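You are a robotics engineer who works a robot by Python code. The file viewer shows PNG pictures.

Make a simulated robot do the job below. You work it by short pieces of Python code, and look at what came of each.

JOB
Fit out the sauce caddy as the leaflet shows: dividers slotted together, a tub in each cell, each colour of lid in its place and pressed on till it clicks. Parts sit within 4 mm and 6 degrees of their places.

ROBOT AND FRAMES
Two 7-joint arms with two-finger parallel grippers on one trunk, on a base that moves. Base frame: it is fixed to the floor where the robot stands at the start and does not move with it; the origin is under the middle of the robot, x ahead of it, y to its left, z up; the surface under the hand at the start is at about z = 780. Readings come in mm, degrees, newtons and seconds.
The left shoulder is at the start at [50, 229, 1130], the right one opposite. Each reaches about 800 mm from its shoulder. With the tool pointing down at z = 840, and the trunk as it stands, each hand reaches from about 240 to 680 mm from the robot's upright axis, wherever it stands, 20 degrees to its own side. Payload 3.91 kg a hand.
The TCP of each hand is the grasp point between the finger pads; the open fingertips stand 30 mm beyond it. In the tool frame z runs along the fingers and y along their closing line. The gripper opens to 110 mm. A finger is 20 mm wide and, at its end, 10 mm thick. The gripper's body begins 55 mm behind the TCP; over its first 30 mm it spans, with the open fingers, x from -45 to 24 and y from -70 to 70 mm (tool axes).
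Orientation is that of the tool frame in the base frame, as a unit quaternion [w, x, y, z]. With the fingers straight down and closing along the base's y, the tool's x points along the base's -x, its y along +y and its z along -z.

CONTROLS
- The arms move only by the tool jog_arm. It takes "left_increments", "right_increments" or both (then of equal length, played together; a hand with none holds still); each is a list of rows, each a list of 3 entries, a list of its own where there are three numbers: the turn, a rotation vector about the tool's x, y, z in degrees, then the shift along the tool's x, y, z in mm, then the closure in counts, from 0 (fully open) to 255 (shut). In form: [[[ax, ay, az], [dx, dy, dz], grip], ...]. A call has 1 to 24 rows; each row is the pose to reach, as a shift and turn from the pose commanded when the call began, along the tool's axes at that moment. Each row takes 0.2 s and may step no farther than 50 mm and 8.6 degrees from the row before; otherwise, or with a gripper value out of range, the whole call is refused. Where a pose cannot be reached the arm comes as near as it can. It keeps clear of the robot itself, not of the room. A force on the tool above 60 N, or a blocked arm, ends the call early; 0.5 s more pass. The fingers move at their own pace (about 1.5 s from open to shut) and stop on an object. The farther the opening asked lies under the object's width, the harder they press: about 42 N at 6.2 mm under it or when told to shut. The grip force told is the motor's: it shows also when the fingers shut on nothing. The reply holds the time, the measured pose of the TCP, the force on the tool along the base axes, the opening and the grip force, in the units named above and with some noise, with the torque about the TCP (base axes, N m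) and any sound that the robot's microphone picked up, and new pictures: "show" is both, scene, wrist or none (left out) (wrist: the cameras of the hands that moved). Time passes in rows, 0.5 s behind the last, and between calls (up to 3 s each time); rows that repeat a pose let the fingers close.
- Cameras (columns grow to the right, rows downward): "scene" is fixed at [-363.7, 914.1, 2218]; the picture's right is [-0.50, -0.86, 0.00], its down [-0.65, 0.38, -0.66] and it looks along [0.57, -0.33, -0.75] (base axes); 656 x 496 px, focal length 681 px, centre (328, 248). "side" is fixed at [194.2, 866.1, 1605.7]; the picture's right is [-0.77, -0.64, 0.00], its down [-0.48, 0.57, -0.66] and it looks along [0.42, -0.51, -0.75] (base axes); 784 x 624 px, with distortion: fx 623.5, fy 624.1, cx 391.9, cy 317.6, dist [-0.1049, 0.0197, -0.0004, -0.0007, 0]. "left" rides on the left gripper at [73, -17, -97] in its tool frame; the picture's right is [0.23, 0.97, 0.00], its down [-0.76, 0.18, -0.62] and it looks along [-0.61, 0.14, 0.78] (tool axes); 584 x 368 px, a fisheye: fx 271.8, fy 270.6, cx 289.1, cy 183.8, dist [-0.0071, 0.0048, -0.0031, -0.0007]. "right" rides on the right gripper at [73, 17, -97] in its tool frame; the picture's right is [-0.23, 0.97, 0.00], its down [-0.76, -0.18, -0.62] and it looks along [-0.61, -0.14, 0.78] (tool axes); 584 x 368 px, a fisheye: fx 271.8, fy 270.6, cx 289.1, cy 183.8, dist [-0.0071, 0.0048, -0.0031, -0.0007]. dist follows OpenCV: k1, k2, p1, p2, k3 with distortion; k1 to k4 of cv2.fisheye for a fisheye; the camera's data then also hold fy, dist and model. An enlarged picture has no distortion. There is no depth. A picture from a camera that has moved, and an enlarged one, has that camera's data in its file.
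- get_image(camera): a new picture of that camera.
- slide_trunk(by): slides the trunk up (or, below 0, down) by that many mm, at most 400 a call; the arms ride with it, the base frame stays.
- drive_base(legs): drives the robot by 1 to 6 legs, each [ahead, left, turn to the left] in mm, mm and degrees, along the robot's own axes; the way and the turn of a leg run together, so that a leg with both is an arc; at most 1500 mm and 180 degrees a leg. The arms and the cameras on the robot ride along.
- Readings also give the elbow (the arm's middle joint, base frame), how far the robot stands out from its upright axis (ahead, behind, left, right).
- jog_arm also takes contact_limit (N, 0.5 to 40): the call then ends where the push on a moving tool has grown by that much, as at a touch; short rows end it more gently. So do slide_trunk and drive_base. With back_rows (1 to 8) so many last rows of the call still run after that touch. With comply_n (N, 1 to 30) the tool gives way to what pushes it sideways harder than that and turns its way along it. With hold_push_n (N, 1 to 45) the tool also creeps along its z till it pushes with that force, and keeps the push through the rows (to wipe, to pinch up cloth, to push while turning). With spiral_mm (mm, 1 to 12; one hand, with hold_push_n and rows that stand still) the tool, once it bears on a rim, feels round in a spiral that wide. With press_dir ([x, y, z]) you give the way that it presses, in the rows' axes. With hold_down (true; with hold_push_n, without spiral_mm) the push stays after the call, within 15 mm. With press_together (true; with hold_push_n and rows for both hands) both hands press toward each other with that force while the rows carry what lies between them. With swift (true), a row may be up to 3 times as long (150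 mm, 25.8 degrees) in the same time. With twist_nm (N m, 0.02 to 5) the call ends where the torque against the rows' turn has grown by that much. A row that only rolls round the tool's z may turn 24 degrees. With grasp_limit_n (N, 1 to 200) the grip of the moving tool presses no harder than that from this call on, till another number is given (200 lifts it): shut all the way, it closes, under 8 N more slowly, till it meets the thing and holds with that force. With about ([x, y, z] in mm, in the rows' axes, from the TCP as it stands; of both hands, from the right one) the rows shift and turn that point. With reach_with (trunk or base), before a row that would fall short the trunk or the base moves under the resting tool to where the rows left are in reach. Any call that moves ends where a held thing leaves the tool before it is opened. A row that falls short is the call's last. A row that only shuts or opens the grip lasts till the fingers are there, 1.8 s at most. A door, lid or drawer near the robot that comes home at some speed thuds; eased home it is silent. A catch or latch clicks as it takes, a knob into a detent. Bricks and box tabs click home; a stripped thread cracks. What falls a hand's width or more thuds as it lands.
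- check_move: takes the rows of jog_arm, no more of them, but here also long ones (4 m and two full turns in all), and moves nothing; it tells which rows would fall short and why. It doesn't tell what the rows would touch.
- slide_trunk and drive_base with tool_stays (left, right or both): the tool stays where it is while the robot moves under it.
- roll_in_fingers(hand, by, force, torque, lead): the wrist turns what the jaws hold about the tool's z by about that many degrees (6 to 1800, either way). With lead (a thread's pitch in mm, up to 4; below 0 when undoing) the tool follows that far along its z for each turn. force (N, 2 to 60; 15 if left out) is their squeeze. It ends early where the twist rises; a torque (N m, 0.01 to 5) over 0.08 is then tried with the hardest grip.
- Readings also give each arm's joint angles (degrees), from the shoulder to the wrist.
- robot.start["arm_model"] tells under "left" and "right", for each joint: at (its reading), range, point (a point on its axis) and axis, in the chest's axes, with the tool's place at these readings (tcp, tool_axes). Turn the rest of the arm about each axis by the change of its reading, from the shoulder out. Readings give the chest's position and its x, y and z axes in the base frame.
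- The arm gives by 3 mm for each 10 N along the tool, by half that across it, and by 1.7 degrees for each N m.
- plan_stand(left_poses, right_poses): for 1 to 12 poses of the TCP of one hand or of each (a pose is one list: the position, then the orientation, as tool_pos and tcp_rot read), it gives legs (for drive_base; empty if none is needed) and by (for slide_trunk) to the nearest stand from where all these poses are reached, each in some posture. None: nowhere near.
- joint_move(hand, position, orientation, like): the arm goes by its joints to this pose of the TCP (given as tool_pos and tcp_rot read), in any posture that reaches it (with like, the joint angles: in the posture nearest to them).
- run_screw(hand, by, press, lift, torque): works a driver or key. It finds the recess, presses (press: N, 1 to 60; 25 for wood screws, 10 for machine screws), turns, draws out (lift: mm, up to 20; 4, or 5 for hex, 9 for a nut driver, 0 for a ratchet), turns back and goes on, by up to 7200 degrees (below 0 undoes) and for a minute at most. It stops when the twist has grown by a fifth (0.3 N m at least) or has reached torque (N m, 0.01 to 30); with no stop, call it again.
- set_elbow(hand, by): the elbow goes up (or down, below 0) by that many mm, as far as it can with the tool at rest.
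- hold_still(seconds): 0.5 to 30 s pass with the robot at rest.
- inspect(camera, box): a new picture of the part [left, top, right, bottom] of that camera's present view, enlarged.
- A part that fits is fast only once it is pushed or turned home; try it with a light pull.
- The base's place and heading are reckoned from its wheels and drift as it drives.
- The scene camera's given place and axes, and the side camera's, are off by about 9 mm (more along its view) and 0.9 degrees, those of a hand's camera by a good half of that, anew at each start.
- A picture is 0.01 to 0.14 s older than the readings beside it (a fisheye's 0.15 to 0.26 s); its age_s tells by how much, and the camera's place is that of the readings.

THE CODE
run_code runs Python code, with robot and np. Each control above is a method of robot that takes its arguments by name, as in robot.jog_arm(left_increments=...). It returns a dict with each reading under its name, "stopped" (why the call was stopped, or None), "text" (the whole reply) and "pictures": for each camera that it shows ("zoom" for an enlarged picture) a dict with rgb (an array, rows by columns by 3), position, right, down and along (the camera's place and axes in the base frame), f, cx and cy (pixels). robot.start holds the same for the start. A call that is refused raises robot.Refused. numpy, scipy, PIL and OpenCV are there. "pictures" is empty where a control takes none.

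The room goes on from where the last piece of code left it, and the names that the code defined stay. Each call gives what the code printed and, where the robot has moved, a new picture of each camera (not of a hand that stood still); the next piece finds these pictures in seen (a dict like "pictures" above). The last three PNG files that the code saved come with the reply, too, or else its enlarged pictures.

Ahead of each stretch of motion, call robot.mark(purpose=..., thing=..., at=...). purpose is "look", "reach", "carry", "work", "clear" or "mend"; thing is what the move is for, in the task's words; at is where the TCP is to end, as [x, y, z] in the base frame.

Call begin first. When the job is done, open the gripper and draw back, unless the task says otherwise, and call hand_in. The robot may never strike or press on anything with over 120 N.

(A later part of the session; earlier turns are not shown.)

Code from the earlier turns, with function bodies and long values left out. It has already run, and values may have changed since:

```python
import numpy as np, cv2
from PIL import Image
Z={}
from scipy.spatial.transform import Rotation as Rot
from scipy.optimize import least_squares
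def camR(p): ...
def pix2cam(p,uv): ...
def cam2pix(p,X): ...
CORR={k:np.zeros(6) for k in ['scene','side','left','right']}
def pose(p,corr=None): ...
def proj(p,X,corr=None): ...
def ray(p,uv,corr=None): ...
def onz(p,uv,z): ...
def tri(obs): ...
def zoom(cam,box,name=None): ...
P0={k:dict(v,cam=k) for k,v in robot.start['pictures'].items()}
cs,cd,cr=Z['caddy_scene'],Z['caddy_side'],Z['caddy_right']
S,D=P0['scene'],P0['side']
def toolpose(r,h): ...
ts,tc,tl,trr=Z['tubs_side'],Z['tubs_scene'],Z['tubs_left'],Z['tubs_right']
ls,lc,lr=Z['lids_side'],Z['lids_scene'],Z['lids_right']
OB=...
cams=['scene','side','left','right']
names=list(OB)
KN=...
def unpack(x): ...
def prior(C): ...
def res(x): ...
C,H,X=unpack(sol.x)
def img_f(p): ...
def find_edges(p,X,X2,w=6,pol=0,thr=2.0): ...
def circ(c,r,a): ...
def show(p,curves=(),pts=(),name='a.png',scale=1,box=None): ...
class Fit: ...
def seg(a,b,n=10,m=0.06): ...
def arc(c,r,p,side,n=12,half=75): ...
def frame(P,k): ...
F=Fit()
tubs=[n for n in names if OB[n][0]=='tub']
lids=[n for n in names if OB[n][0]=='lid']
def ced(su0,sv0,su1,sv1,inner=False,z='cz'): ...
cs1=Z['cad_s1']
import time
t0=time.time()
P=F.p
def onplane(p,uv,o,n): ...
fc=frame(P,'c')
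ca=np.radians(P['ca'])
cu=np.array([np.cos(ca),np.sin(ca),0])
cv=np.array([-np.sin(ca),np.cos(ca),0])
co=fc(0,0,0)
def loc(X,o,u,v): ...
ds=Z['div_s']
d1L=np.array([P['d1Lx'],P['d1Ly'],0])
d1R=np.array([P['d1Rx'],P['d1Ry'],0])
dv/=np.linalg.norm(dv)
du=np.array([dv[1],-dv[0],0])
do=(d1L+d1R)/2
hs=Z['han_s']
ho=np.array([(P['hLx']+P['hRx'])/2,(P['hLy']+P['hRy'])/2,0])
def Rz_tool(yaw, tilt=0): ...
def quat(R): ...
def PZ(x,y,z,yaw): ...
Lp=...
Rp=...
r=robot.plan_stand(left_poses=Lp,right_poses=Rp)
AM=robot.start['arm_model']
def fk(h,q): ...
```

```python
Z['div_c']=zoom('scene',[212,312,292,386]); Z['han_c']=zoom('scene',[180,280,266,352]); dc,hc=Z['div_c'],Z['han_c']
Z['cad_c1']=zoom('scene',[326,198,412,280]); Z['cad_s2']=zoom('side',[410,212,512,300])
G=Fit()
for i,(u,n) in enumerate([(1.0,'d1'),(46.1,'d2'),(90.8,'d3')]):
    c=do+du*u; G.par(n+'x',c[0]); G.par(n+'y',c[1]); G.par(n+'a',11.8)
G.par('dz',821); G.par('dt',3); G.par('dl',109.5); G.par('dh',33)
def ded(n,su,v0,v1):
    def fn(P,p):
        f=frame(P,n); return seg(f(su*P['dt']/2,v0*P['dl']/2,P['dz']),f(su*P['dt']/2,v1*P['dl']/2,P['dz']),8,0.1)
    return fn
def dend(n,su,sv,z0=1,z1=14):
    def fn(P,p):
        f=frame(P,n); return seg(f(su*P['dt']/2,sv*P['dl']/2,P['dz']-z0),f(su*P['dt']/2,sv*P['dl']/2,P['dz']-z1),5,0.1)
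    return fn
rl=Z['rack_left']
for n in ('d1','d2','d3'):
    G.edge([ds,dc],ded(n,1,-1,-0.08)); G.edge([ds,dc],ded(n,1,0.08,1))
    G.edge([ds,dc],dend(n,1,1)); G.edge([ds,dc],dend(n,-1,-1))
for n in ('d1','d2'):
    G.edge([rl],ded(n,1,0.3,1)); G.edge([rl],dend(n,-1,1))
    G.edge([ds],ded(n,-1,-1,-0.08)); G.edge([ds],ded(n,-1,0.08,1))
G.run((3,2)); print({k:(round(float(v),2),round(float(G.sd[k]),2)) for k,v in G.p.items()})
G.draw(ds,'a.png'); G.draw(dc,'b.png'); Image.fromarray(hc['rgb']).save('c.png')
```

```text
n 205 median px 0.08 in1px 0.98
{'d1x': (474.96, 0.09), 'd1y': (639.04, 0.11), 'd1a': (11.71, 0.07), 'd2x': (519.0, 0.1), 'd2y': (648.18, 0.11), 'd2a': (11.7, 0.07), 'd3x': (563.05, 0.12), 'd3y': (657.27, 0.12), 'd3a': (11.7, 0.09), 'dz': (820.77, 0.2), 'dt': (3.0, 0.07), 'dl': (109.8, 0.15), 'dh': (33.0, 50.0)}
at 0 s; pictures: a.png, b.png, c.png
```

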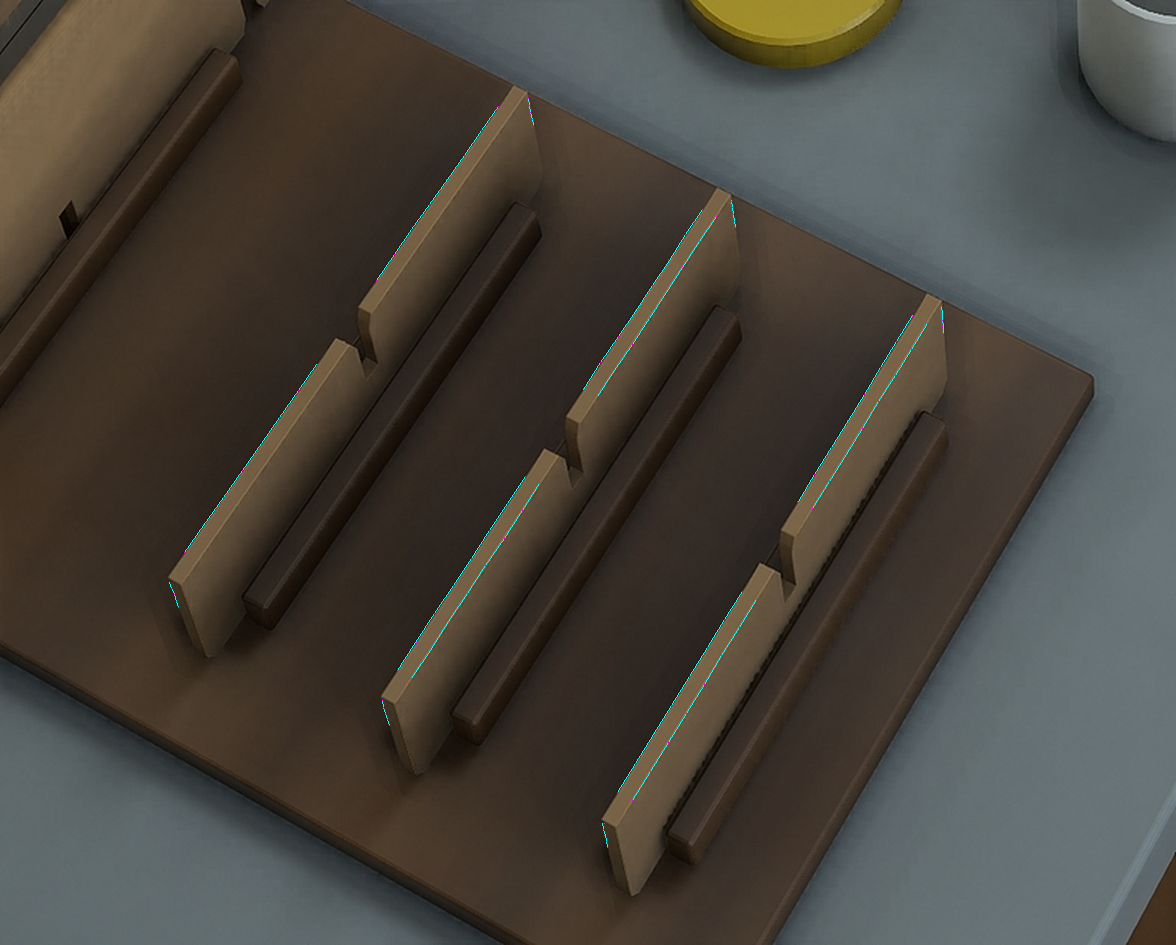

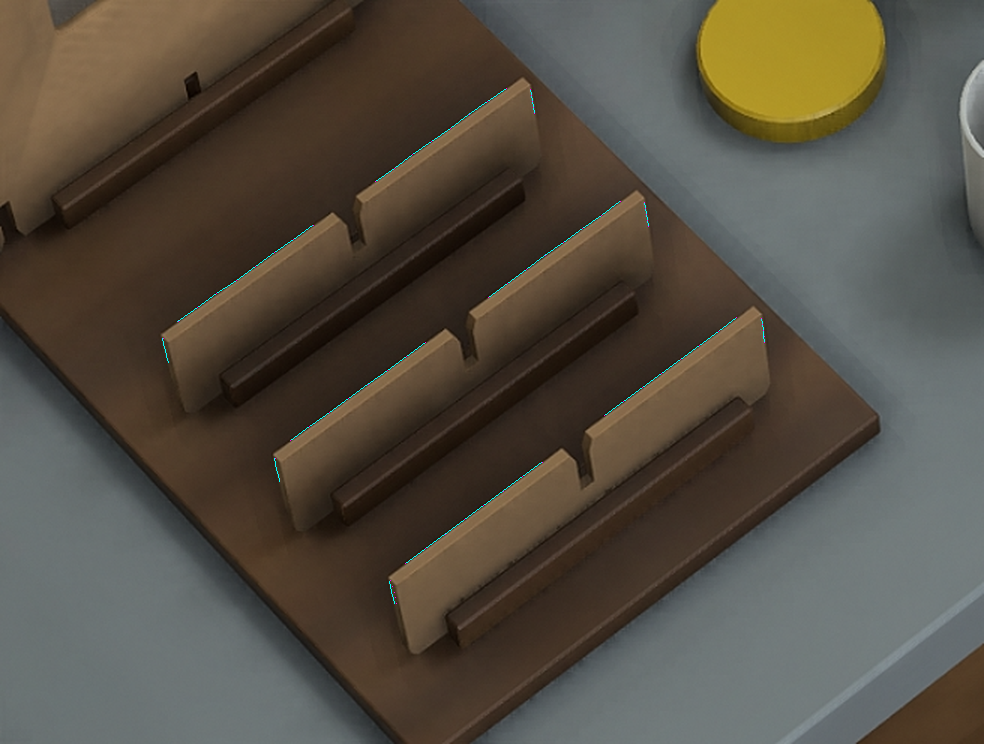

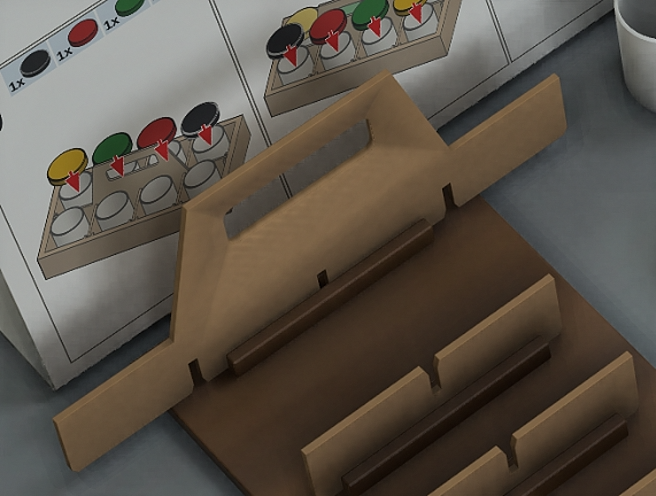

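```python
c=do+du*160.5
G.par('hx',c[0]); G.par('hy',c[1]); G.par('ha',11.7); G.par('hl',223.5); G.par('hz',884.5); G.par('hb',62); G.par('ht',44)
def hed(su,a,b,n=8):
    def fn(P,p):
        f=frame(P,'h'); va,za=a(P); vb,zb=b(P); return seg(f(su*P['dt']/2,va,za),f(su*P['dt']/2,vb,zb),n,0.12)
    return fn
for s in (1,-1):
    G.edge([hs,hc],hed(1,lambda P,s=s:(s*P['hl']/2,P['dz']),lambda P,s=s:(s*P['hb'],P['dz'])))
    G.edge([hs,hc],hed(s,lambda P,s=s:(s*P['hl']/2,P['dz']),lambda P,s=s:(s*P['hl']/2,P['dz']-20)))
    G.edge([hs,hc],hed(1 if s>0 else -1,lambda P,s=s:(s*P['hb'],P['dz']),lambda P,s=s:(s*P['ht'],P['hz'])))
G.edge([hs,hc],hed(1,lambda P:(P['ht'],P['hz']),lambda P:(-P['ht'],P['hz'])))
G.edge([tl,rl],hed(1,lambda P:(-P['hl']/2,P['dz']),lambda P:(-P['hl']/2,P['dz']-1),1)) if False else None
G.run((7,3,2),free=['hx','hy','ha','hl','hz','hb','ht']); print({k:(round(float(G.p[k]),2),round(float(G.sd[k]),2)) for k in G.sd})
fh=frame(G.p,'h'); ha=np.radians(G.p['ha']); hu=np.array([np.cos(ha),np.sin(ha),0]); hv=np.array([-np.sin(ha),np.cos(ha),0]); ho=fh(0,0,0)
print(loc(onplane(hs,[(157,577),(181,616),(575,28),(586,72),(583,90),(256,295),(429,74),(262,440),(493,136),(297,311),(417,157),(412,131),(289,465),(283,447),(394,302),(494,171)],ho-1.5*hu,hu),ho,hu,hv).round(1).tolist())
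print(loc(onplane(hc,[(73,473),(567,122),(564,134),(188,363),(197,358),(205,382),(317,273),(327,268),(441,187),(449,182),(459,207),(228,241),(224,210),(367,117),(371,145)],ho-1.5*hu,hu),ho,hu,hv).round(1).tolist())
f1=frame(G.p,'d1'); print(loc(onplane(dc,np.array([(396,582),(406,641),(414,655),(762,313),(770,384),(766,396),(570,454),(579,466),(581,489),(593,482),(592,452),(593,437)])/1.5,f1(-1.5,0,0),hu),f1(0,0,0),hu,hv).round(1).tolist())
G.draw(hs,'a.png'); G.draw(hc,'b.png')
```

```text
n 308 median px 0.1 in1px 0.97
{'hx': (631.62, 0.08), 'hy': (670.93, 0.09), 'ha': (11.71, 0.04), 'hl': (222.83, 0.2), 'hz': (884.77, 0.24), 'hb': (61.56, 0.22), 'ht': (43.35, 0.23)}
[[-1.5, 112.1, 819.8], [-1.5, 111.8, 789.5], [-1.5, -111.1, 821.6], [-1.5, -111.7, 792.8], [-1.5, -108.3, 785.6], [-1.5, 43.9, 883.2], [-1.5, -43.1, 885.0], [-1.5, 62.0, 819.8], [-1.5, -61.9, 821.1], [-1.5, 33.1, 855.5], [-1.5, -28.7, 855.9], [-1.5, -29.9, 869.9], [-1.5, 57.2, 792.9], [-1.5, 56.5, 804.6], [-1.5, -1.7, 804.1], [-1.5, -58.2, 803.8]]
[[-1.5, 112.6, 788.5], [-1.5, -111.8, 792.9], [-1.5, -109.7, 787.2], [-1.5, 59.5, 804.9], [-1.5, 55.7, 804.2], [-1.5, 55.2, 788.1], [-1.5, 2.3, 805.3], [-1.5, -2.0, 804.2], [-1.5, -54.2, 805.4], [-1.5, -57.9, 805.1], [-1.5, -60.0, 787.2], [-1.5, 32.8, 855.1], [-1.5, 31.4, 872.6], [-1.5, -30.5, 870.5], [-1.5, -29.8, 854.3]]
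[[-1.5, 54.9, 822.1], [-1.5, 55.6, 795.9], [-1.5, 54.3, 787.8], [-1.5, -55.1, 821.0], [-1.5, -54.7, 789.6], [-1.5, -53.1, 785.9], [-1.5, 3.4, 821.6], [-1.5, 1.6, 814.2], [-1.5, 2.1, 804.4], [-1.5, -1.4, 803.6], [-1.5, -2.5, 815.9], [-1.5, -3.5, 821.6]]
at 0 s; pictures: a.png, b.png
```

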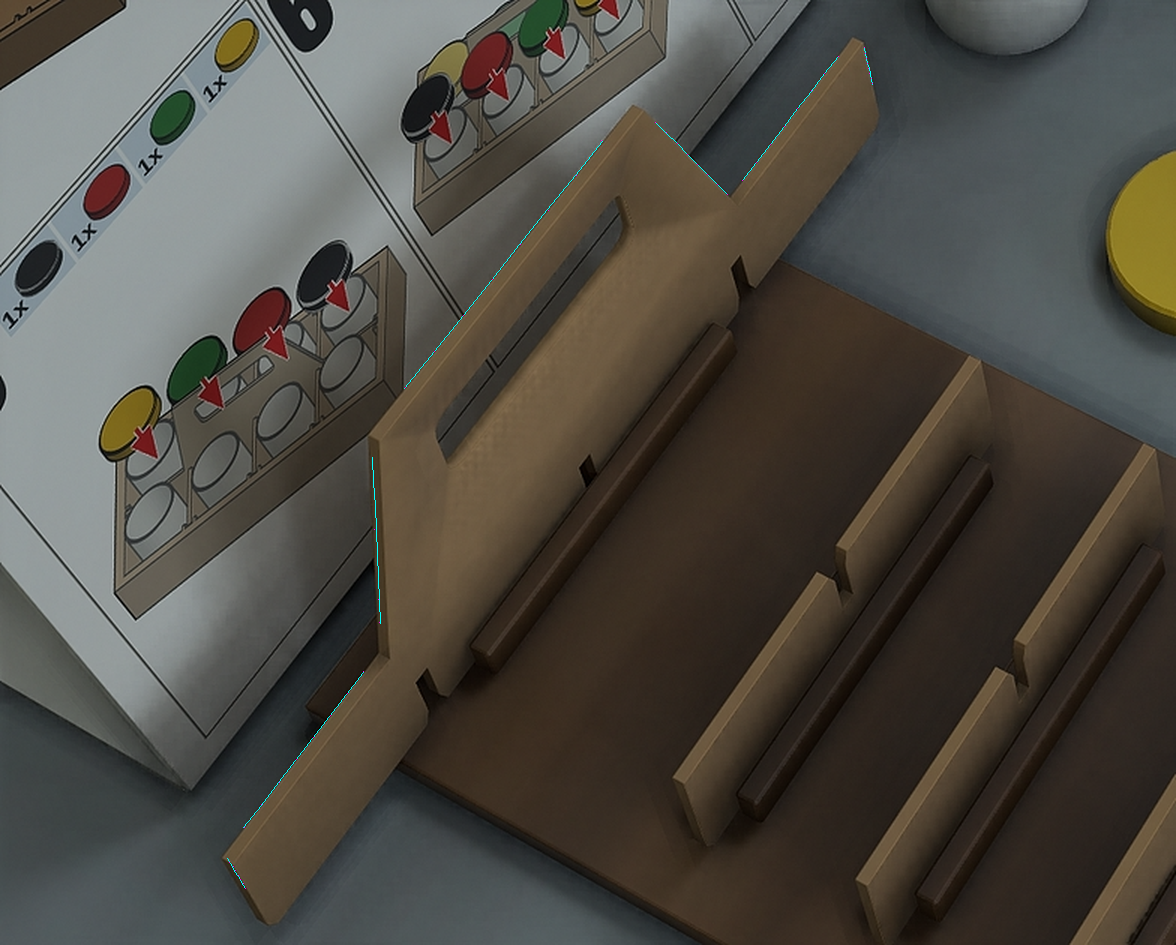

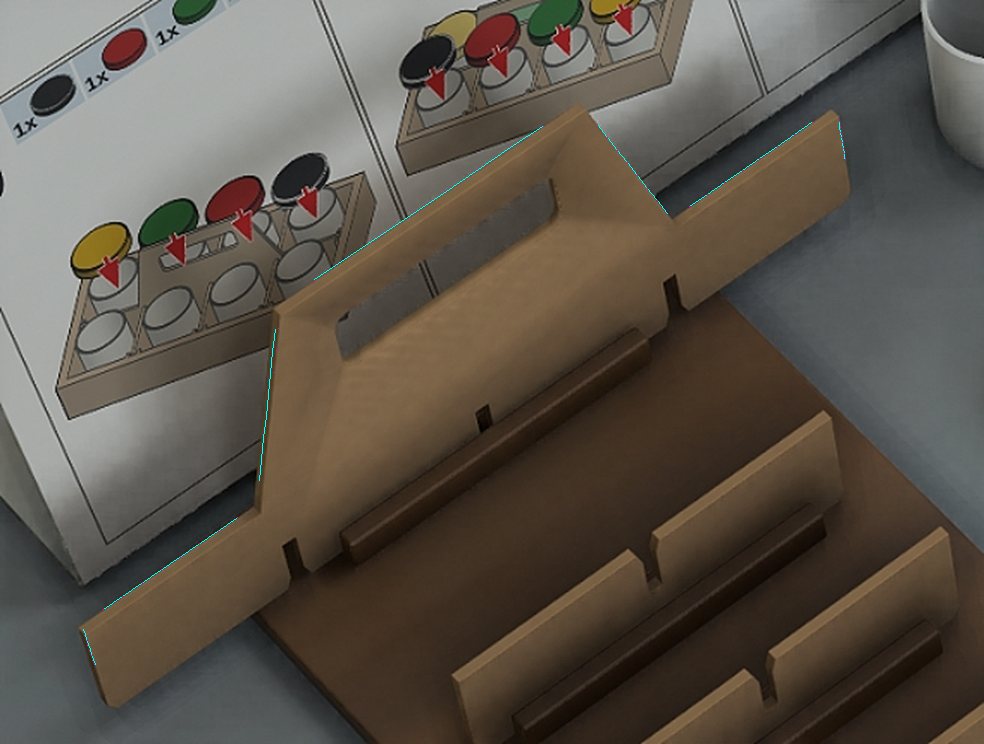

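```python
robot.mark(purpose='reach',thing='dividers in their rack',at=[472,573,1034])
r=robot.drive_base(legs=[[265,150,15]]); print(r['text'])
LAST=r
```

```text
t: 2.2
left_tool_pos: [471.2, 570.4, 1035.2]
left_tcp_rot: [0.001, -0.133, 0.991, 0.0]
left_wrist_force: [0.2, 0.6, -0.7]
left_wrist_torque: [-0.01, 0.02, 0.04]
left_finger_gap: 110.1
left_finger_force: 0.1
left_joint angles: [-16.6, 109.7, 28.8, 127.8, 111.6, -87.0, 45.0]
left_elbow: [200.9, 701.4, 1230.2]
right_tool_pos: [710.7, 278.6, 1050.8]
right_tcp_rot: [0.0, -0.132, 0.991, 0.0]
right_wrist_force: [0.6, -0.9, -0.5]
right_wrist_torque: [0.02, -0.02, 0.02]
right_finger_gap: 110.0
right_finger_force: 0.1
right_joint angles: [93.5, 14.1, -74.6, 81.6, -88.9, 106.6, -111.8]
right_elbow: [657.1, -6.0, 1153.2]
trunk travel left (down, up): [-350.0, 153.0]
robot x, y, heading: [243.0, 176.9, 14.9]
stands out: [524.0, 295.0, 589.0, 352.0]
chest position: [240.0, 177.6, 1130.3]
chest axes: [[0.9651, 0.2619, 0.0006], [-0.2619, 0.9651, 0.0003], [-0.0005, -0.0004, 1.0]]
at 2 s; pictures: scene, right, left, side
```

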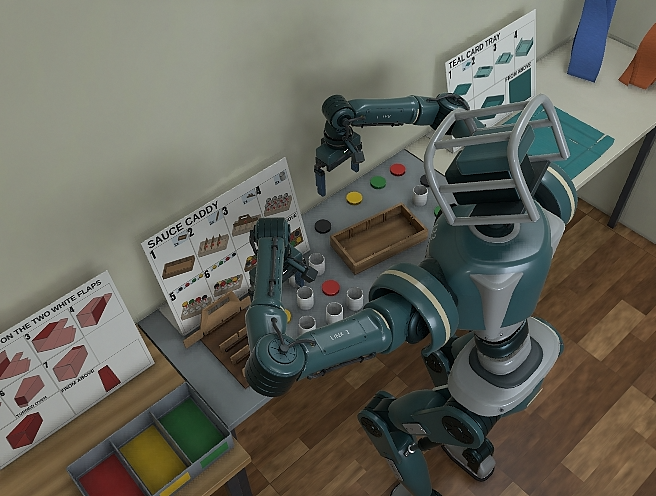

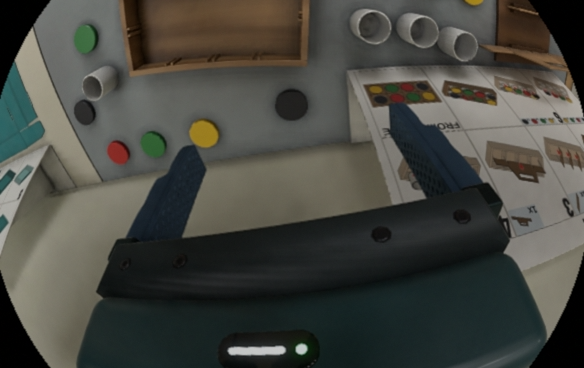

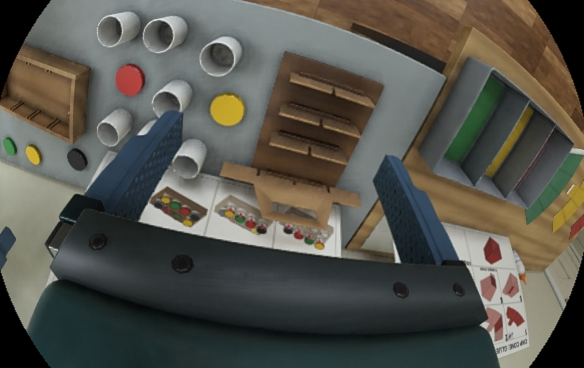

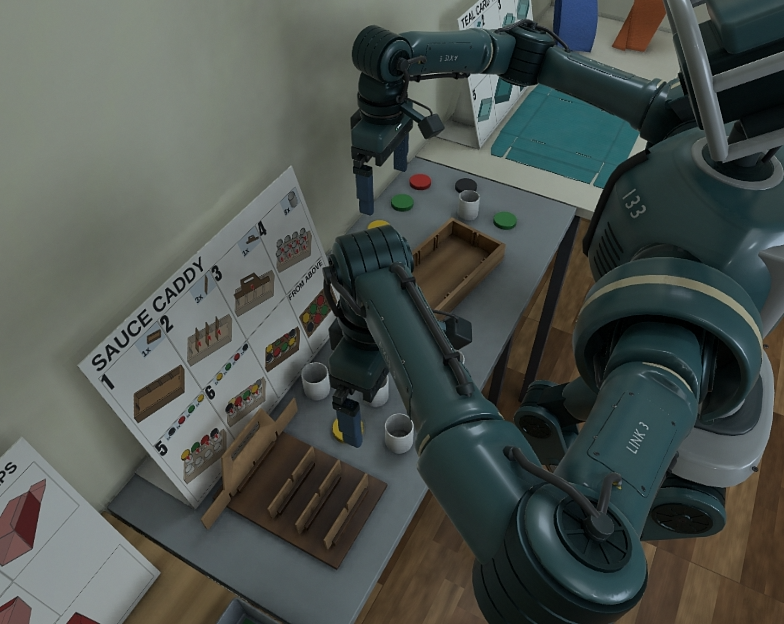

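```python
def rel(p,r,h):
    R,t=toolpose(r,h); return R.T@(np.array(p['position'])-t), camR(p)@R
for h in ('left','right'):
    print(h,rel(P0[h],robot.start,h)[0],rel(seen[h],LAST,h)[0])
V1={}
V1['l1']=zoom('left',[230,40,400,230],'a.png'); V1['l2']=zoom('left',[85,5,255,175],'b.png'); V1['l3']=zoom('left',[0,40,110,175])
V1['r1']=zoom('right',[110,0,320,150],'c.png'); V1['r2']=zoom('right',[60,15,230,170]); V1['r3']=zoom('right',[340,0,490,70])
for k,p in V1.items(): print(k,p['position'],p['right'].tolist(),p['f'],p['rgb'].shape)
print(seen['left']['position'],seen['left']['right'].tolist(),seen['right']['position'],seen['right']['right'].tolist())
r=robot.get_image(camera='left'); print(r['text'],r['pictures']['left']['position'])
```

```text
left [ 75.9 -17.3 -99.5] [ 76.05 -16.51 -99.55]
right [ 72.03  16.16 -97.73] [ 73.67  14.9  -97.  ]
l1 [ 402.   534.4 1134.6] [-0.4769, 0.879, 0.0005] 718.0 (584, 584, 3)
l2 [ 402.   534.4 1134.6] [-0.4769, 0.879, 0.0005] 551.1 (584, 584, 3)
l3 [ 402.   534.4 1134.6] [-0.4769, 0.879, 0.0005] 277.3 (584, 584, 3)
r1 [ 635.7  273.7 1147.8] [-0.0356, 0.9994, 0.0] 525.0 (584, 584, 3)
r2 [ 635.7  273.7 1147.8] [-0.0356, 0.9994, 0.0] 486.3 (584, 584, 3)
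r3 [ 635.7  273.7 1147.8] [-0.0356, 0.9994, 0.0] 601.6 (584, 584, 3)
[ 402.   534.4 1134.6] [-0.4769, 0.879, 0.0005] [ 635.7  273.7 1147.8] [-0.0356, 0.9994, 0.0]
taken [ 402.   534.4 1134.6]
at 2 s; pictures: a.png, b.png, c.png
```

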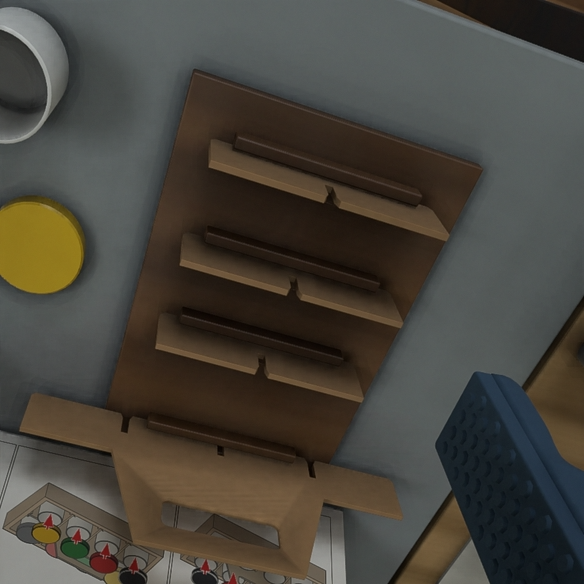

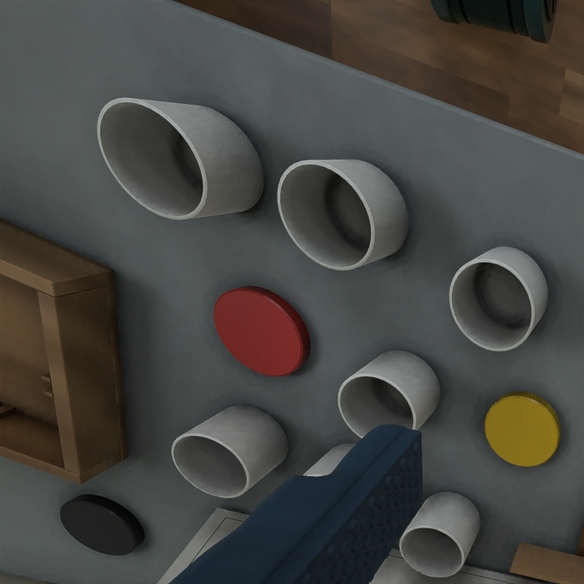

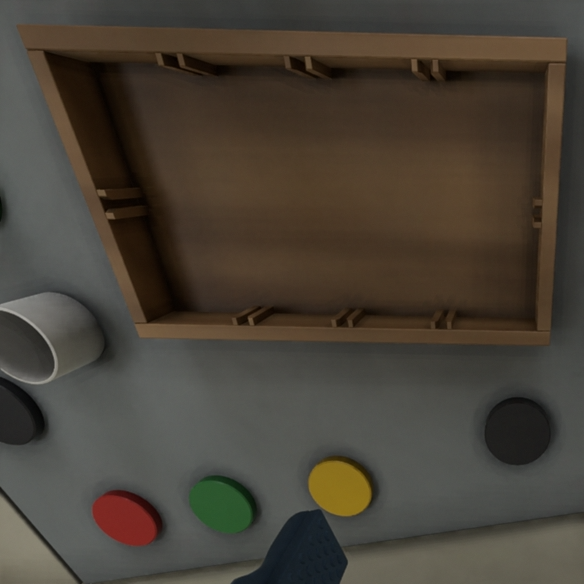

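```python
V1['lf1']=zoom('left',[95,100,205,220],'a.png'); V1['lf2']=zoom('left',[360,145,470,265],'b.png')
V1['rf1']=zoom('right',[115,135,225,245]); V1['rf2']=zoom('right',[375,90,485,210])
def fingercurves(R,t,gap):
    cur=[]
    for s in (1,-1):
        y=s*gap/2
        cur.append(t+np.array([[10,y,-30],[10,y,30],[-10,y,30],[-10,y,-30]])@R.T)
        cur.append(t+np.array([[10,y,30],[10,y+s*10,30],[10,y+s*10,10]])@R.T)
    return cur
ims=[]
for h,ks in (('left',('lf1','lf2')),('right',('rf1','rf2'))):
    R,t=toolpose(LAST,h)
    for k in ks: ims.append(show(V1[k],fingercurves(R,t,110),name='c.png'))
W=Image.new('RGB',(1168,1168))
for i,im in enumerate(ims): W.paste(im,(584*(i%2),584*(i//2)))
W.save('c.png')
```

```text
at 2 s; pictures: a.png, b.png, c.png
```

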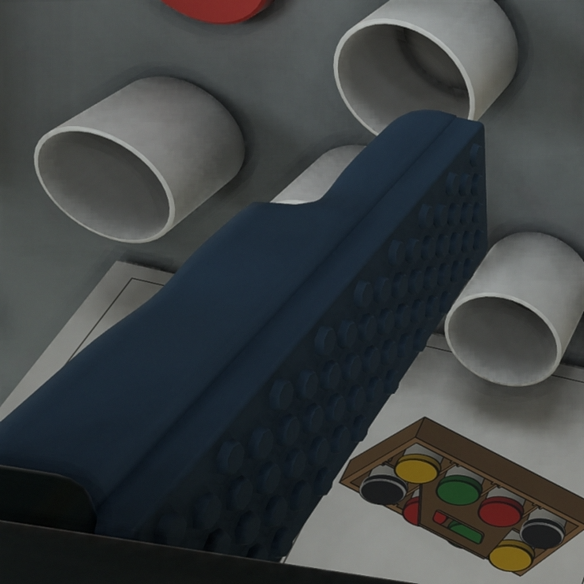

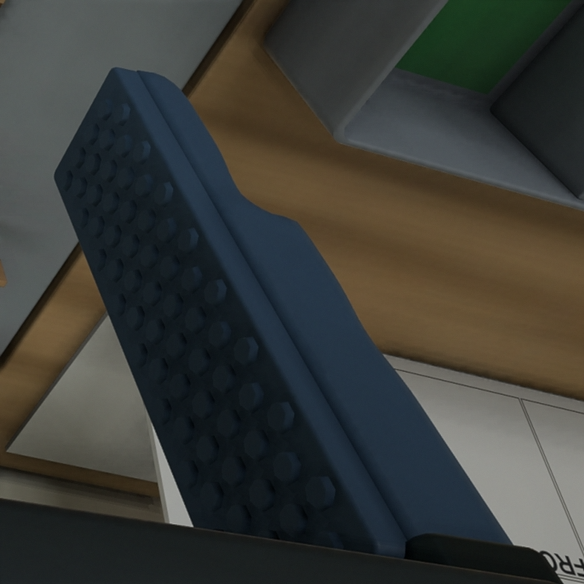

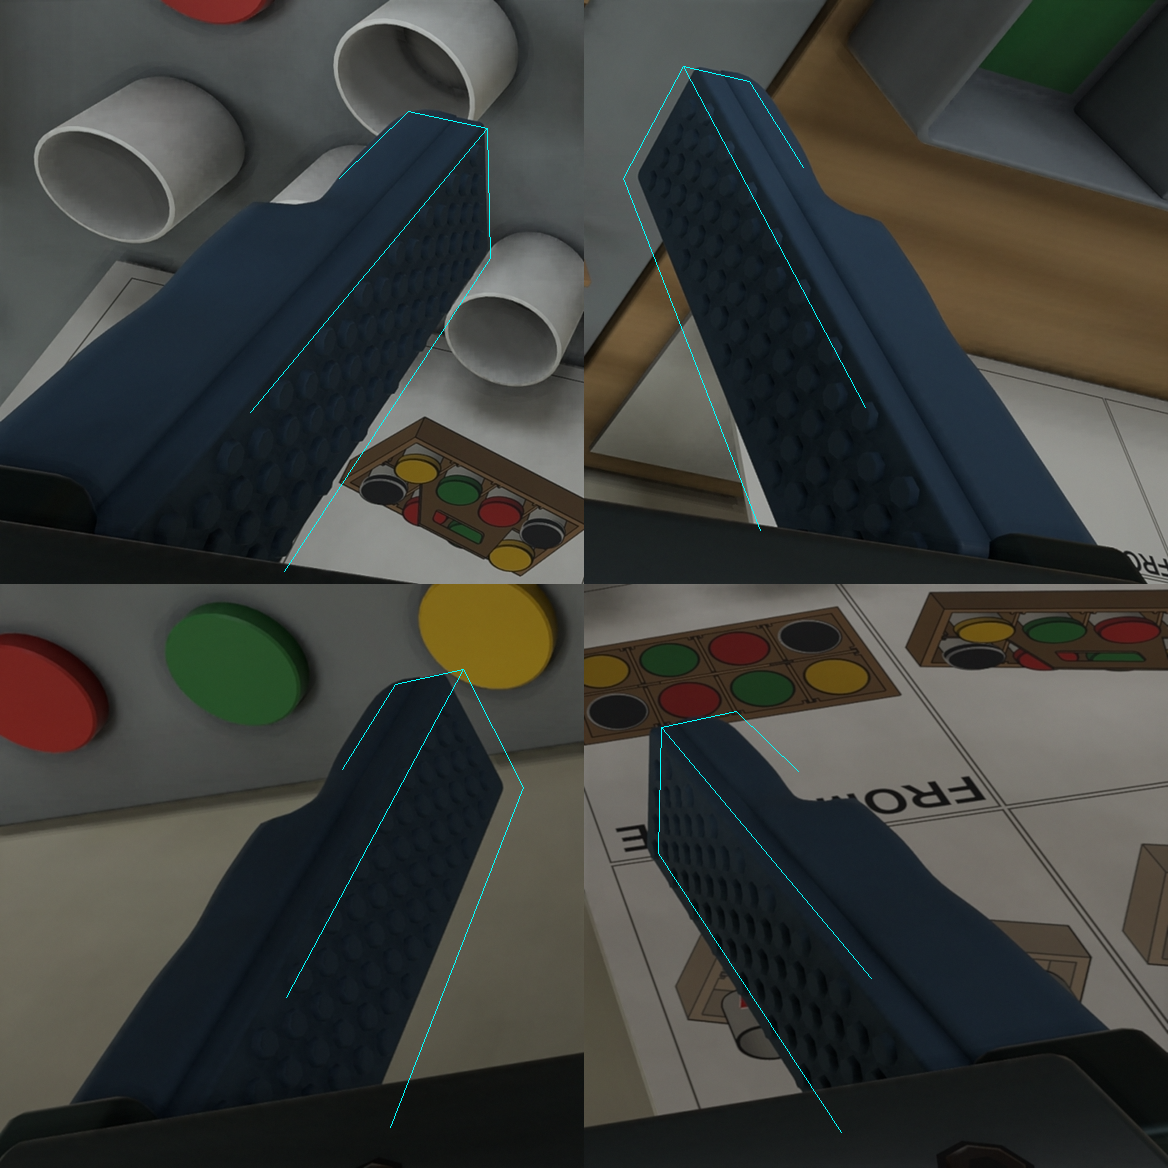

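```python
DRIFT=np.zeros(3)   # dx, dy, dyaw(deg) about (240,180): start frame -> present reading frame
def pose_(p,k,dr):
    if '_R' not in p: p['_R']=camR(p); p['_c']=np.array(p['position'],float)
    R=p['_R']; c=p['_c']+R.T@k[3:6]; R=cv2.Rodrigues(np.array(k[:3],float))[0]@R
    if p['cam'] in('scene','side') or p.get('ep')==0:
        a=np.radians(dr[2]); Q=np.array([[np.cos(a),-np.sin(a),0],[np.sin(a),np.cos(a),0],[0,0,1]]); o=np.array([240,180,0.])
        c=o+Q@(c-o)+np.array([dr[0],dr[1],0]); R=R@Q.T
    return R,c
def pose(p,corr=None): return pose_(p,CORR[p['cam']] if corr is None else corr,DRIFT)
for p in list(Z.values())+list(P0.values()): p['ep']=0
class Rec(dict):
    def __init__(s,d): super().__init__(d); s.used=set()
    def __getitem__(s,k): s.used.add(k); return super().__getitem__(k)
def ppose(P,p):
    c=p['cam']; k=np.array([P[f'{c}{i}'] for i in range(6)]) if c+'0' in P else CORR[c]
    dr=[P['drx'],P['dry'],P['dra']] if ('drx' in P and (c in('scene','side') or p.get('ep')==0)) else DRIFT
    return pose_(p,k,dr)
class BA(Fit):
    def sync(s):
        Fit.sync(s)
        if 'drx' in s.p: DRIFT[:]=[s.p['drx'],s.p['dry'],s.p['dra']]
    def edge(s,pics,fn,pol=0,tag='',sig=0.7):
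        for p in pics: s.F.append(dict(p=p,fn=fn,pol=pol,tag=tag,sig=sig))
    def run(s,ws=(5,3,2),free=None,thr=2.0,it=4,quiet=False,only=None):
        free=[n for n in s.p if s.sig[n]>0] if free is None else free; ix={n:i for i,n in enumerate(free)}
        for w in ws:
            s.sync(); blocks=[]
            for f in s.F:
                if 'uv' not in f or only is None or only(f):
                    X,X2=f['fn'](s.p,f['p']); f['uv'],f['n'],f['ok']=find_edges(f['p'],X,X2,w,f['pol'],thr)
                    if 'vis' in f['p']: f['ok']&=f['p']['vis'](X)
                if not f['ok'].any(): f['e']=np.zeros(0); continue
                def rf(P,f=f):
                    R,c=ppose(P,f['p']); X,_=f['fn'](P,f['p'])
                    return ((cam2pix(f['p'],(X-c)@R.T)-f['uv'])*f['n']).sum(1)[f['ok']]
                blocks.append((rf,f.get('sig',0.7),max(0.7,w/3),f))
            for p,fn,uv,sg in s.PT:
                def rf(P,p=p,fn=fn,uv=uv):
                    R,c=ppose(P,p); return cam2pix(p,(np.atleast_2d(fn(P))-c)@R.T)[0]-uv
                blocks.append((rf,sg,3*sg,None))
            deps=[]
            for b in blocks:
                Rr_=Rec(s.p); b[0](Rr_); deps.append([n for n in Rr_.used if n in ix])
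            for _ in range(it):
                Hh=np.diag([1/s.sig[n]**2 for n in free]); g=np.array([(s.p[n]-s.mu[n])/s.sig[n]**2 for n in free])
                for (rf,sg,k,f),dep in zip(blocks,deps):
                    e=rf(s.p)
                    if f is not None: f['e']=e
                    if not dep: continue
                    J=np.zeros((len(e),len(dep)))
                    for j,n in enumerate(dep):
                        h=1e-5; v=s.p[n]; s.p[n]=v+h; J[:,j]=(rf(s.p)-e)/h; s.p[n]=v
                    wt=1/(1+(e/k)**2)/sg**2; I=[ix[n] for n in dep]
                    Hh[np.ix_(I,I)]+=J.T@(J*wt[:,None]); g[I]+=J.T@(wt*e)
                d=-np.linalg.solve(Hh,g)
                for n,v in zip(free,d): s.p[n]=float(s.p[n]+v)
            s.sync()
        s.sd=dict(zip(free,np.sqrt(np.diag(np.linalg.inv(Hh)))))
        for (rf,sg,k,f) in blocks:
            if f is not None: f['e']=rf(s.p)
        e=np.concatenate([f['e'] for f in s.F]) if s.F else np.zeros(1)
        if not quiet: print('n',len(e),'median px %.2f in1px %.2f'%(np.median(abs(e)),(abs(e)<1).mean()))
    def rep(s,ks): print({k:(round(s.p[k],2),round(float(s.sd.get(k,0)),2)) for k in ks})
    def stat(s,p):
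        e=np.concatenate([f['e'] for f in s.F if f['p'] is p]); return len(e),round(float(np.median(abs(e))),2),round(float((abs(e)<1).mean()),2)
B=BA()
for src in (F,G):
    for k in src.p: B.p[k]=float(src.p[k]); B.mu[k]=src.mu[k]; B.sig[k]=src.sig[k]
for k in list(B.p):
    if k[:3] in('d1L','d1R','d2L','d2R','d3L','d3R','htL','htR','hLx','hLy','hRx','hRy','hwz','htz','div','rac'): B.p.pop(k)
B.par('drx',0,8); B.par('dry',0,8); B.par('dra',0,1)
B.F=[dict(f) for f in F.F+G.F]
# quick point registration of the new views
l1,l2,r1=V1['l1'],V1['l2'],V1['r1']
def cp(su,sv): return lambda P: frame(P,'c')(su*P['cW']/2,sv*P['cL']/2,P['cz'])
def tp(n,z): return lambda P: [P[n+'x'],P[n+'y'],P[z]]
for p,fn,uv in [(r1,cp(-1,-1),(19,25)),(r1,cp(-1,1),(566,39)),(r1,cp(1,1),(549,344)),(r1,cp(1,-1),(140,338)),(l2,tp('t7','tubz'),(492,305)),(l2,tp('y2','lidz'),(521,433)),(l2,tp('t1','tubz'),(210,467))]:
    print(proj(p,fn(B.p))[0]-uv); B.point(p,fn,uv,1.0)
t0=time.time(); B.run((2,),free=['drx','dry','dra']); B.rep(['drx','dry','dra']); print(time.time()-t0)
for p,fn,uv,_ in B.PT: print(proj(p,fn(B.p))[0]-uv)
```

```text
[16.05  9.12]
[13.35  8.54]
[9.69 5.84]
[13.03  4.16]
[ 6.94 12.18]
[5.78 6.23]
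[9.74 6.59]
n 1876 median px 0.11 in1px 0.98
{'drx': (-0.0, 0.02), 'dry': (0.0, 0.02), 'dra': (-0.0, 0.0)}
1.1327884197235107
[16.05  9.12]
[13.35  8.54]
[9.69 5.84]
[13.03  4.16]
[ 6.94 12.18]
[5.78 6.23]
[9.74 6.59]
at 2 s; pictures: none, as the robot has not moved
```

```python
def drT(X,dr):
    a=np.radians(dr[2]); Q=np.array([[np.cos(a),-np.sin(a),0],[np.sin(a),np.cos(a),0],[0,0,1]]); o=np.array([240,180,0.])
    return o+Q@(np.array(X,float)-o)+np.array([dr[0],dr[1],0])
s_=least_squares(lambda d:np.concatenate([proj(p,drT(fn(B.p),d))[0]-uv for p,fn,uv,_ in B.PT]),np.zeros(3)); print(s_.x,s_.fun)
for n in tubs+lids+['c','d1','d2','d3','h']:
    Xn=drT([B.p[n+'x'],B.p[n+'y'],0],s_.x); B.p[n+'x'],B.p[n+'y']=float(Xn[0]),float(Xn[1])
    if n+'a' in B.p: B.p[n+'a']+=s_.x[2]
B.p['drx'],B.p['dry'],B.p['dra']=map(float,s_.x)
for p,Xk,uv in KN: B.point(p,lambda P,Xk=Xk:drT(Xk,[P['drx'],P['dry'],P['dra']]),uv,6)
B.run((2,),it=5); B.rep(['drx','dry','dra','T','cx','cy','ca','cz'])
def add_tub(Fi,pics,n,z='tubz'):
    Fi.edge(pics,lambda P,p,n=n:arc([P[n+'x'],P[n+'y'],P[z]],P['tubr'],p,'far',16,100),tag=n)
    Fi.edge(pics,lambda P,p,n=n:arc([P[n+'x'],P[n+'y'],P[z]],P['tubri'],p,'near',16,100),tag=n)
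def add_lid(Fi,pics,n,bottom=True):
    Fi.edge(pics,lambda P,p,n=n:arc([P[n+'x'],P[n+'y'],P['lidz']],P['lidrt'],p,'far',14,80),tag=n)
    if n[0]!='k' and bottom: Fi.edge(pics,lambda P,p,n=n:arc([P[n+'x'],P[n+'y'],P['T']],P['lidr'],p,'near',12,70),tag=n)
def add_caddy(Fi,pics):
    for inner in (0,1):
        for e in [(1,-1,1,1),(-1,-1,-1,1),(-1,1,1,1),(-1,-1,1,-1)]: Fi.edge(pics,ced(*e,inner),tag='c')
for n in ('t5','t6','t7','t1'): add_tub(B,[l2],n)
for n in ('r2','y2','k1'): add_lid(B,[l2],n)
for n in ('r1','g1','k1'): add_lid(B,[r1],n)
for n in ('r1','g1','g2'): add_lid(B,[V1['r2']],n)
add_tub(B,[V1['r2']],'t0'); 
for n in ('t1','t2','t3'): add_tub(B,[V1['r3']],n)
add_caddy(B,[r1]); B.edge([l2],ced(-1,1,1,1)); B.edge([l2],ced(-1,1,1,1,1))
for n in ('d1','d2','d3'):
    B.edge([l1],ded(n,1,-1,-0.08),tag=n); B.edge([l1],ded(n,1,0.08,1),tag=n); B.edge([l1],dend(n,-1,1),tag=n); B.edge([l1],dend(n,-1,-1),tag=n)
for s in (1,-1):
    B.edge([l1],hed(1,lambda P,s=s:(s*P['hl']/2,P['dz']),lambda P,s=s:(s*P['hb'],P['dz'])),tag='h')
    B.edge([l1],hed(-1,lambda P,s=s:(s*P['hl']/2,P['dz']),lambda P,s=s:(s*P['hl']/2,P['dz']-24)),tag='h')
B.edge([l1],hed(1,lambda P:(P['ht'],P['hz']),lambda P:(-P['ht'],P['hz'])),tag='h')
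t0=time.time(); B.run((5,3),only=lambda f:f['p'].get('ep') is None); B.PT=B.PT[-3:]; B.run((2,)); print(time.time()-t0)
B.rep(['drx','dry','dra','T','tubz','lidz','cx','cy','ca','cz','cW','cL','d1x','d1y','d1a','dz','dl','hl'])
for c in cams: print(c,np.degrees(CORR[c][:3]),CORR[c][3:],[round(B.sd[f'{c}{i}'],1) for i in (3,4,5)])
print([B.stat(p) for p in (l1,l2,r1,V1['r2'],V1['r3'])])
B.draw(l1,'a.png'); B.draw(r1,'b.png')
```

```text
[-2.6  -5.63  0.  ] [-0.16 -0.09  1.41 -0.5   0.67  0.8   1.65 -0.94 -2.17  1.33 -1.02 -1.11 -0.45 -1.01]
n 1879 median px 0.11 in1px 0.97
{'drx': (-2.67, 0.87), 'dry': (-5.42, 1.01), 'dra': (-0.01, 0.07), 'T': (778.61, 1.77), 'cx': (658.15, 1.36), 'cy': (175.95, 1.97), 'ca': (1.08, 0.15), 'cz': (818.23, 1.68)}
n 2575 median px 0.15 in1px 0.97
n 2592 median px 0.13 in1px 0.97
11.805845022201538
{'drx': (-3.3, 0.82), 'dry': (-4.55, 0.88), 'dra': (-0.0, 0.02), 'T': (778.9, 1.76), 'tubz': (826.82, 1.66), 'lidz': (787.96, 1.74), 'cx': (657.63, 1.33), 'cy': (177.74, 1.92), 'ca': (0.97, 0.13), 'cz': (818.6, 1.68), 'cW': (126.74, 0.38), 'cL': (240.2, 0.71), 'd1x': (472.45, 1.13), 'd1y': (635.48, 1.32), 'd1a': (11.64, 0.14), 'dz': (821.36, 1.68), 'dl': (110.21, 0.34), 'hl': (223.01, 0.67)}
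scene [ 0.54  0.8  -0.84] [ 2.87 -4.78  2.48] [np.float64(2.6), np.float64(1.3), np.float64(4.2)]
side [ 0.33  0.43 -0.2 ] [-1.46 -6.31 -9.97] [np.float64(1.8), np.float64(1.0), np.float64(2.5)]
left [-0.26  0.18  0.08] [2.3  0.15 6.15] [np.float64(1.5), np.float64(1.1), np.float64(1.2)]
right [ 0.34  0.03 -0.07] [ 0.35  2.51 -1.75] [np.float64(1.7), np.float64(1.0), np.float64(1.5)]
[(110, 0.13, 0.95), (219, 0.13, 0.99), (173, 0.21, 0.99), (105, 0.2, 0.96), (95, 0.12, 0.99)]
at 2 s; pictures: a.png, b.png
```

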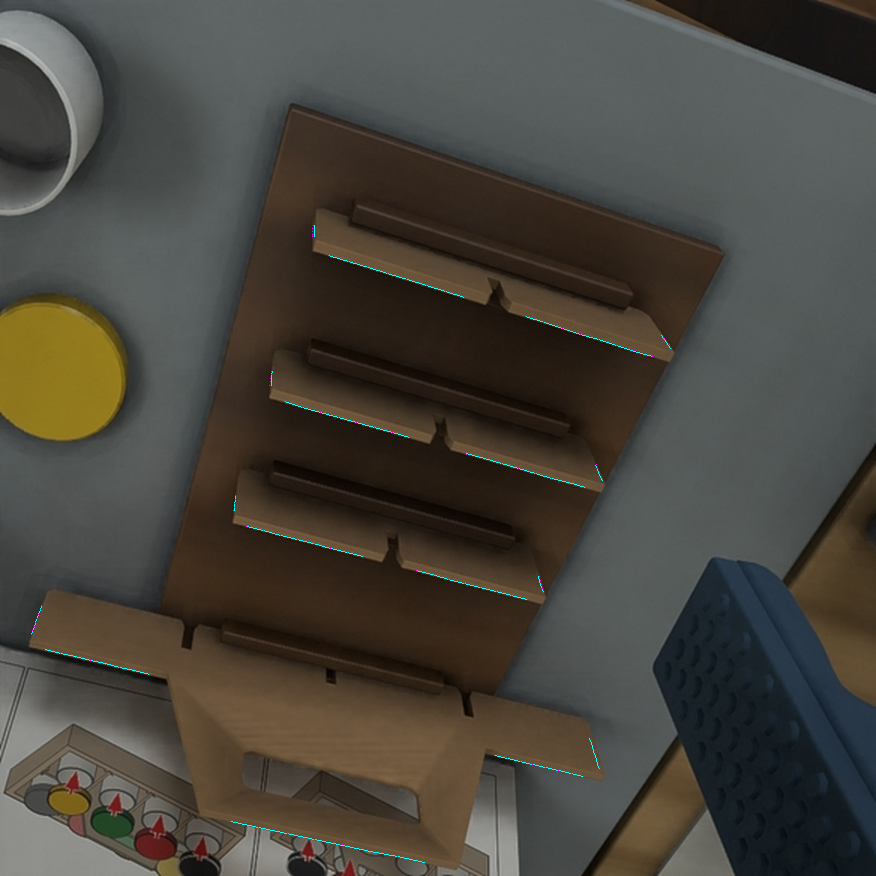

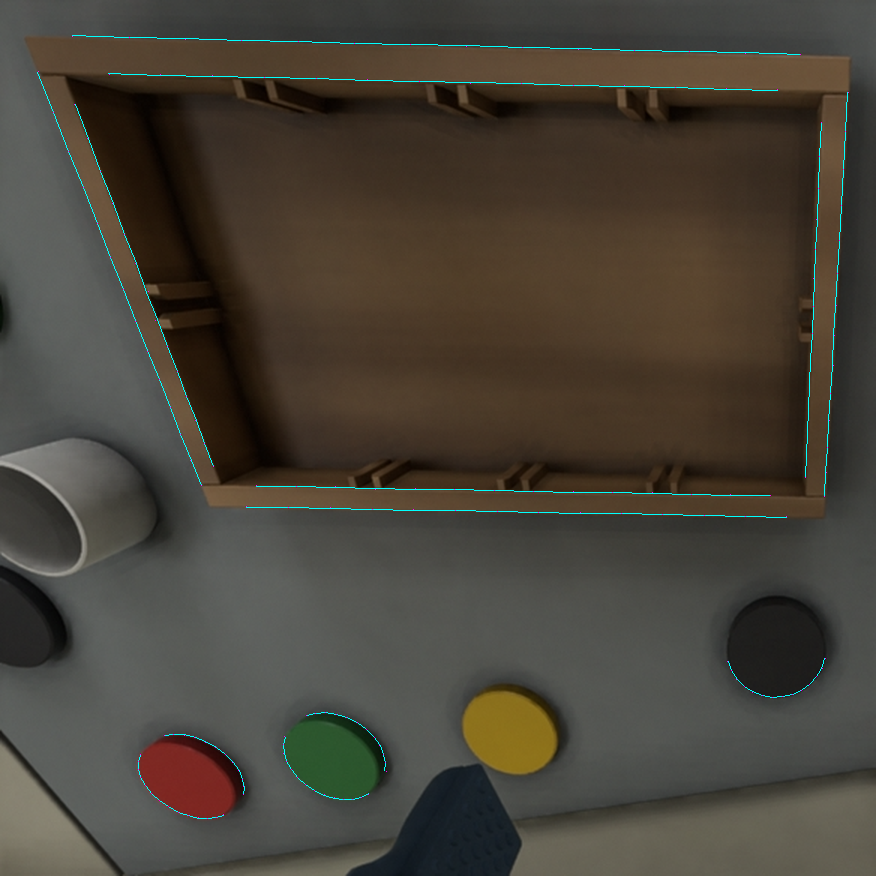

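```python
SAMP={'left':[],'right':[]}
def addsamp(r,h,p=None):
    p=p or r['pictures'].get(h)
    if p is not None: SAMP[h].append(rel(p,r,h))
    OFF[h]=(np.mean([s[0] for s in SAMP[h]],0),Rot.from_matrix([s[1] for s in SAMP[h]]).mean().as_matrix())
OFF={}
for h in SAMP: addsamp(robot.start,h); addsamp(LAST,h,seen[h])
def tool_of(p):
    o,M=OFF[p['cam']]; R=M.T@camR(p); R=R.T; return R,np.array(p['position'])-R@o
for h in SAMP: print(h,OFF[h][0],tool_of(dict(seen[h],cam=h))[1],LAST[h+'_tool_pos'])
B.par('pady',0.8,0.5); B.par('padw',10,0.3); B.par('padz',30,0.3)
def fed(s,a,b,gap=110,n=10):
    def fn(P,p):
        if p.get('_tk')!=len(SAMP[p['cam']]): p['_T']=tool_of(p); p['_tk']=len(SAMP[p['cam']])
        R,t=p['_T']
        def pt(q): return t+R@np.array([q[0]*P['padw'],s*(gap/2+P['pady']+q[1]),P['padz']-q[2]])
        return seg(pt(a),pt(b),n,0.15)
    return fn
for k,s in (('lf1',-1),('lf2',1),('rf1',-1),('rf2',1)):
    p=V1[k]; B.edge([p],fed(s,(-1,0,0),(1,0,0)),tag='f'); B.edge([p],fed(s,(-1,0,0),(-1,0,26),n=14),tag='f'); B.edge([p],fed(s,(1,0,0),(1,5,0),n=5),tag='f')
B.run((20,10,4,2),only=lambda f:f['tag']=='f',thr=3)
B.rep(['pady','padw','padz','drx','dry','dra','T','tubz','lidz','cx','cy','ca','cz','cW','cL','d1x','d1y','d1a','dz','dl','hl'])
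for c in cams: print(c,np.degrees(CORR[c][:3]),CORR[c][3:],np.array([B.sd[f'{c}{i}'] for i in (3,4,5)]))
def mosaic(ims,name,cols=2):
    w,h=max(i.width for i in ims),max(i.height for i in ims); W=Image.new('RGB',(w*cols,h*((len(ims)+cols-1)//cols)))
    for i,im in enumerate(ims): W.paste(im,(w*(i%cols),h*(i//cols)))
    W.save(name)
mosaic([B.draw(V1[k],'c.png',1) for k in ('lf1','lf2','rf1','rf2')],'c.png')
print([B.stat(V1[k]) for k in V1 if k!='l3'])
```

```text
left [ 75.97 -16.9  -99.52] [ 470.86  570.7  1035.08] [471.2, 570.4, 1035.2]
right [ 72.85  15.53 -97.37] [ 710.14  277.59 1050.48] [710.7, 278.6, 1050.8]
n 2687 median px 0.15 in1px 0.97
{'pady': (0.31, 0.27), 'padw': (9.97, 0.06), 'padz': (29.94, 0.29), 'drx': (-4.05, 0.17), 'dry': (-3.29, 0.14), 'dra': (-0.04, 0.01), 'T': (778.19, 0.78), 'tubz': (826.05, 0.74), 'lidz': (787.32, 0.77), 'cx': (658.51, 0.37), 'cy': (177.7, 0.09), 'ca': (0.82, 0.03), 'cz': (817.91, 0.74), 'cW': (126.77, 0.09), 'cL': (240.17, 0.14), 'd1x': (474.52, 0.34), 'd1y': (635.72, 0.22), 'd1a': (11.51, 0.05), 'dz': (820.27, 0.75), 'dl': (110.19, 0.11), 'hl': (223.0, 0.18)}
scene [ 0.46  0.74 -0.94] [ 1.05 -3.38  5.24] [0.93 0.93 0.73]
side [ 0.28  0.4  -0.32] [-2.75 -6.48 -7.78] [0.66 0.47 0.51]
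left [-0.1   0.33  0.04] [ 2.15 -0.19  8.14] [0.06 0.2  0.68]
right [ 0.38  0.14 -0.17] [ 0.39  2.76 -0.63] [0.05 0.21 0.7 ]
[(110, 0.16, 0.94), (219, 0.13, 0.99), (173, 0.24, 0.99), (105, 0.27, 0.96), (95, 0.13, 0.99), (26, 0.65, 0.69), (25, 0.24, 0.92), (18, 0.29, 0.94), (26, 0.35, 0.62)]
at 2 s; pictures: c.png
```

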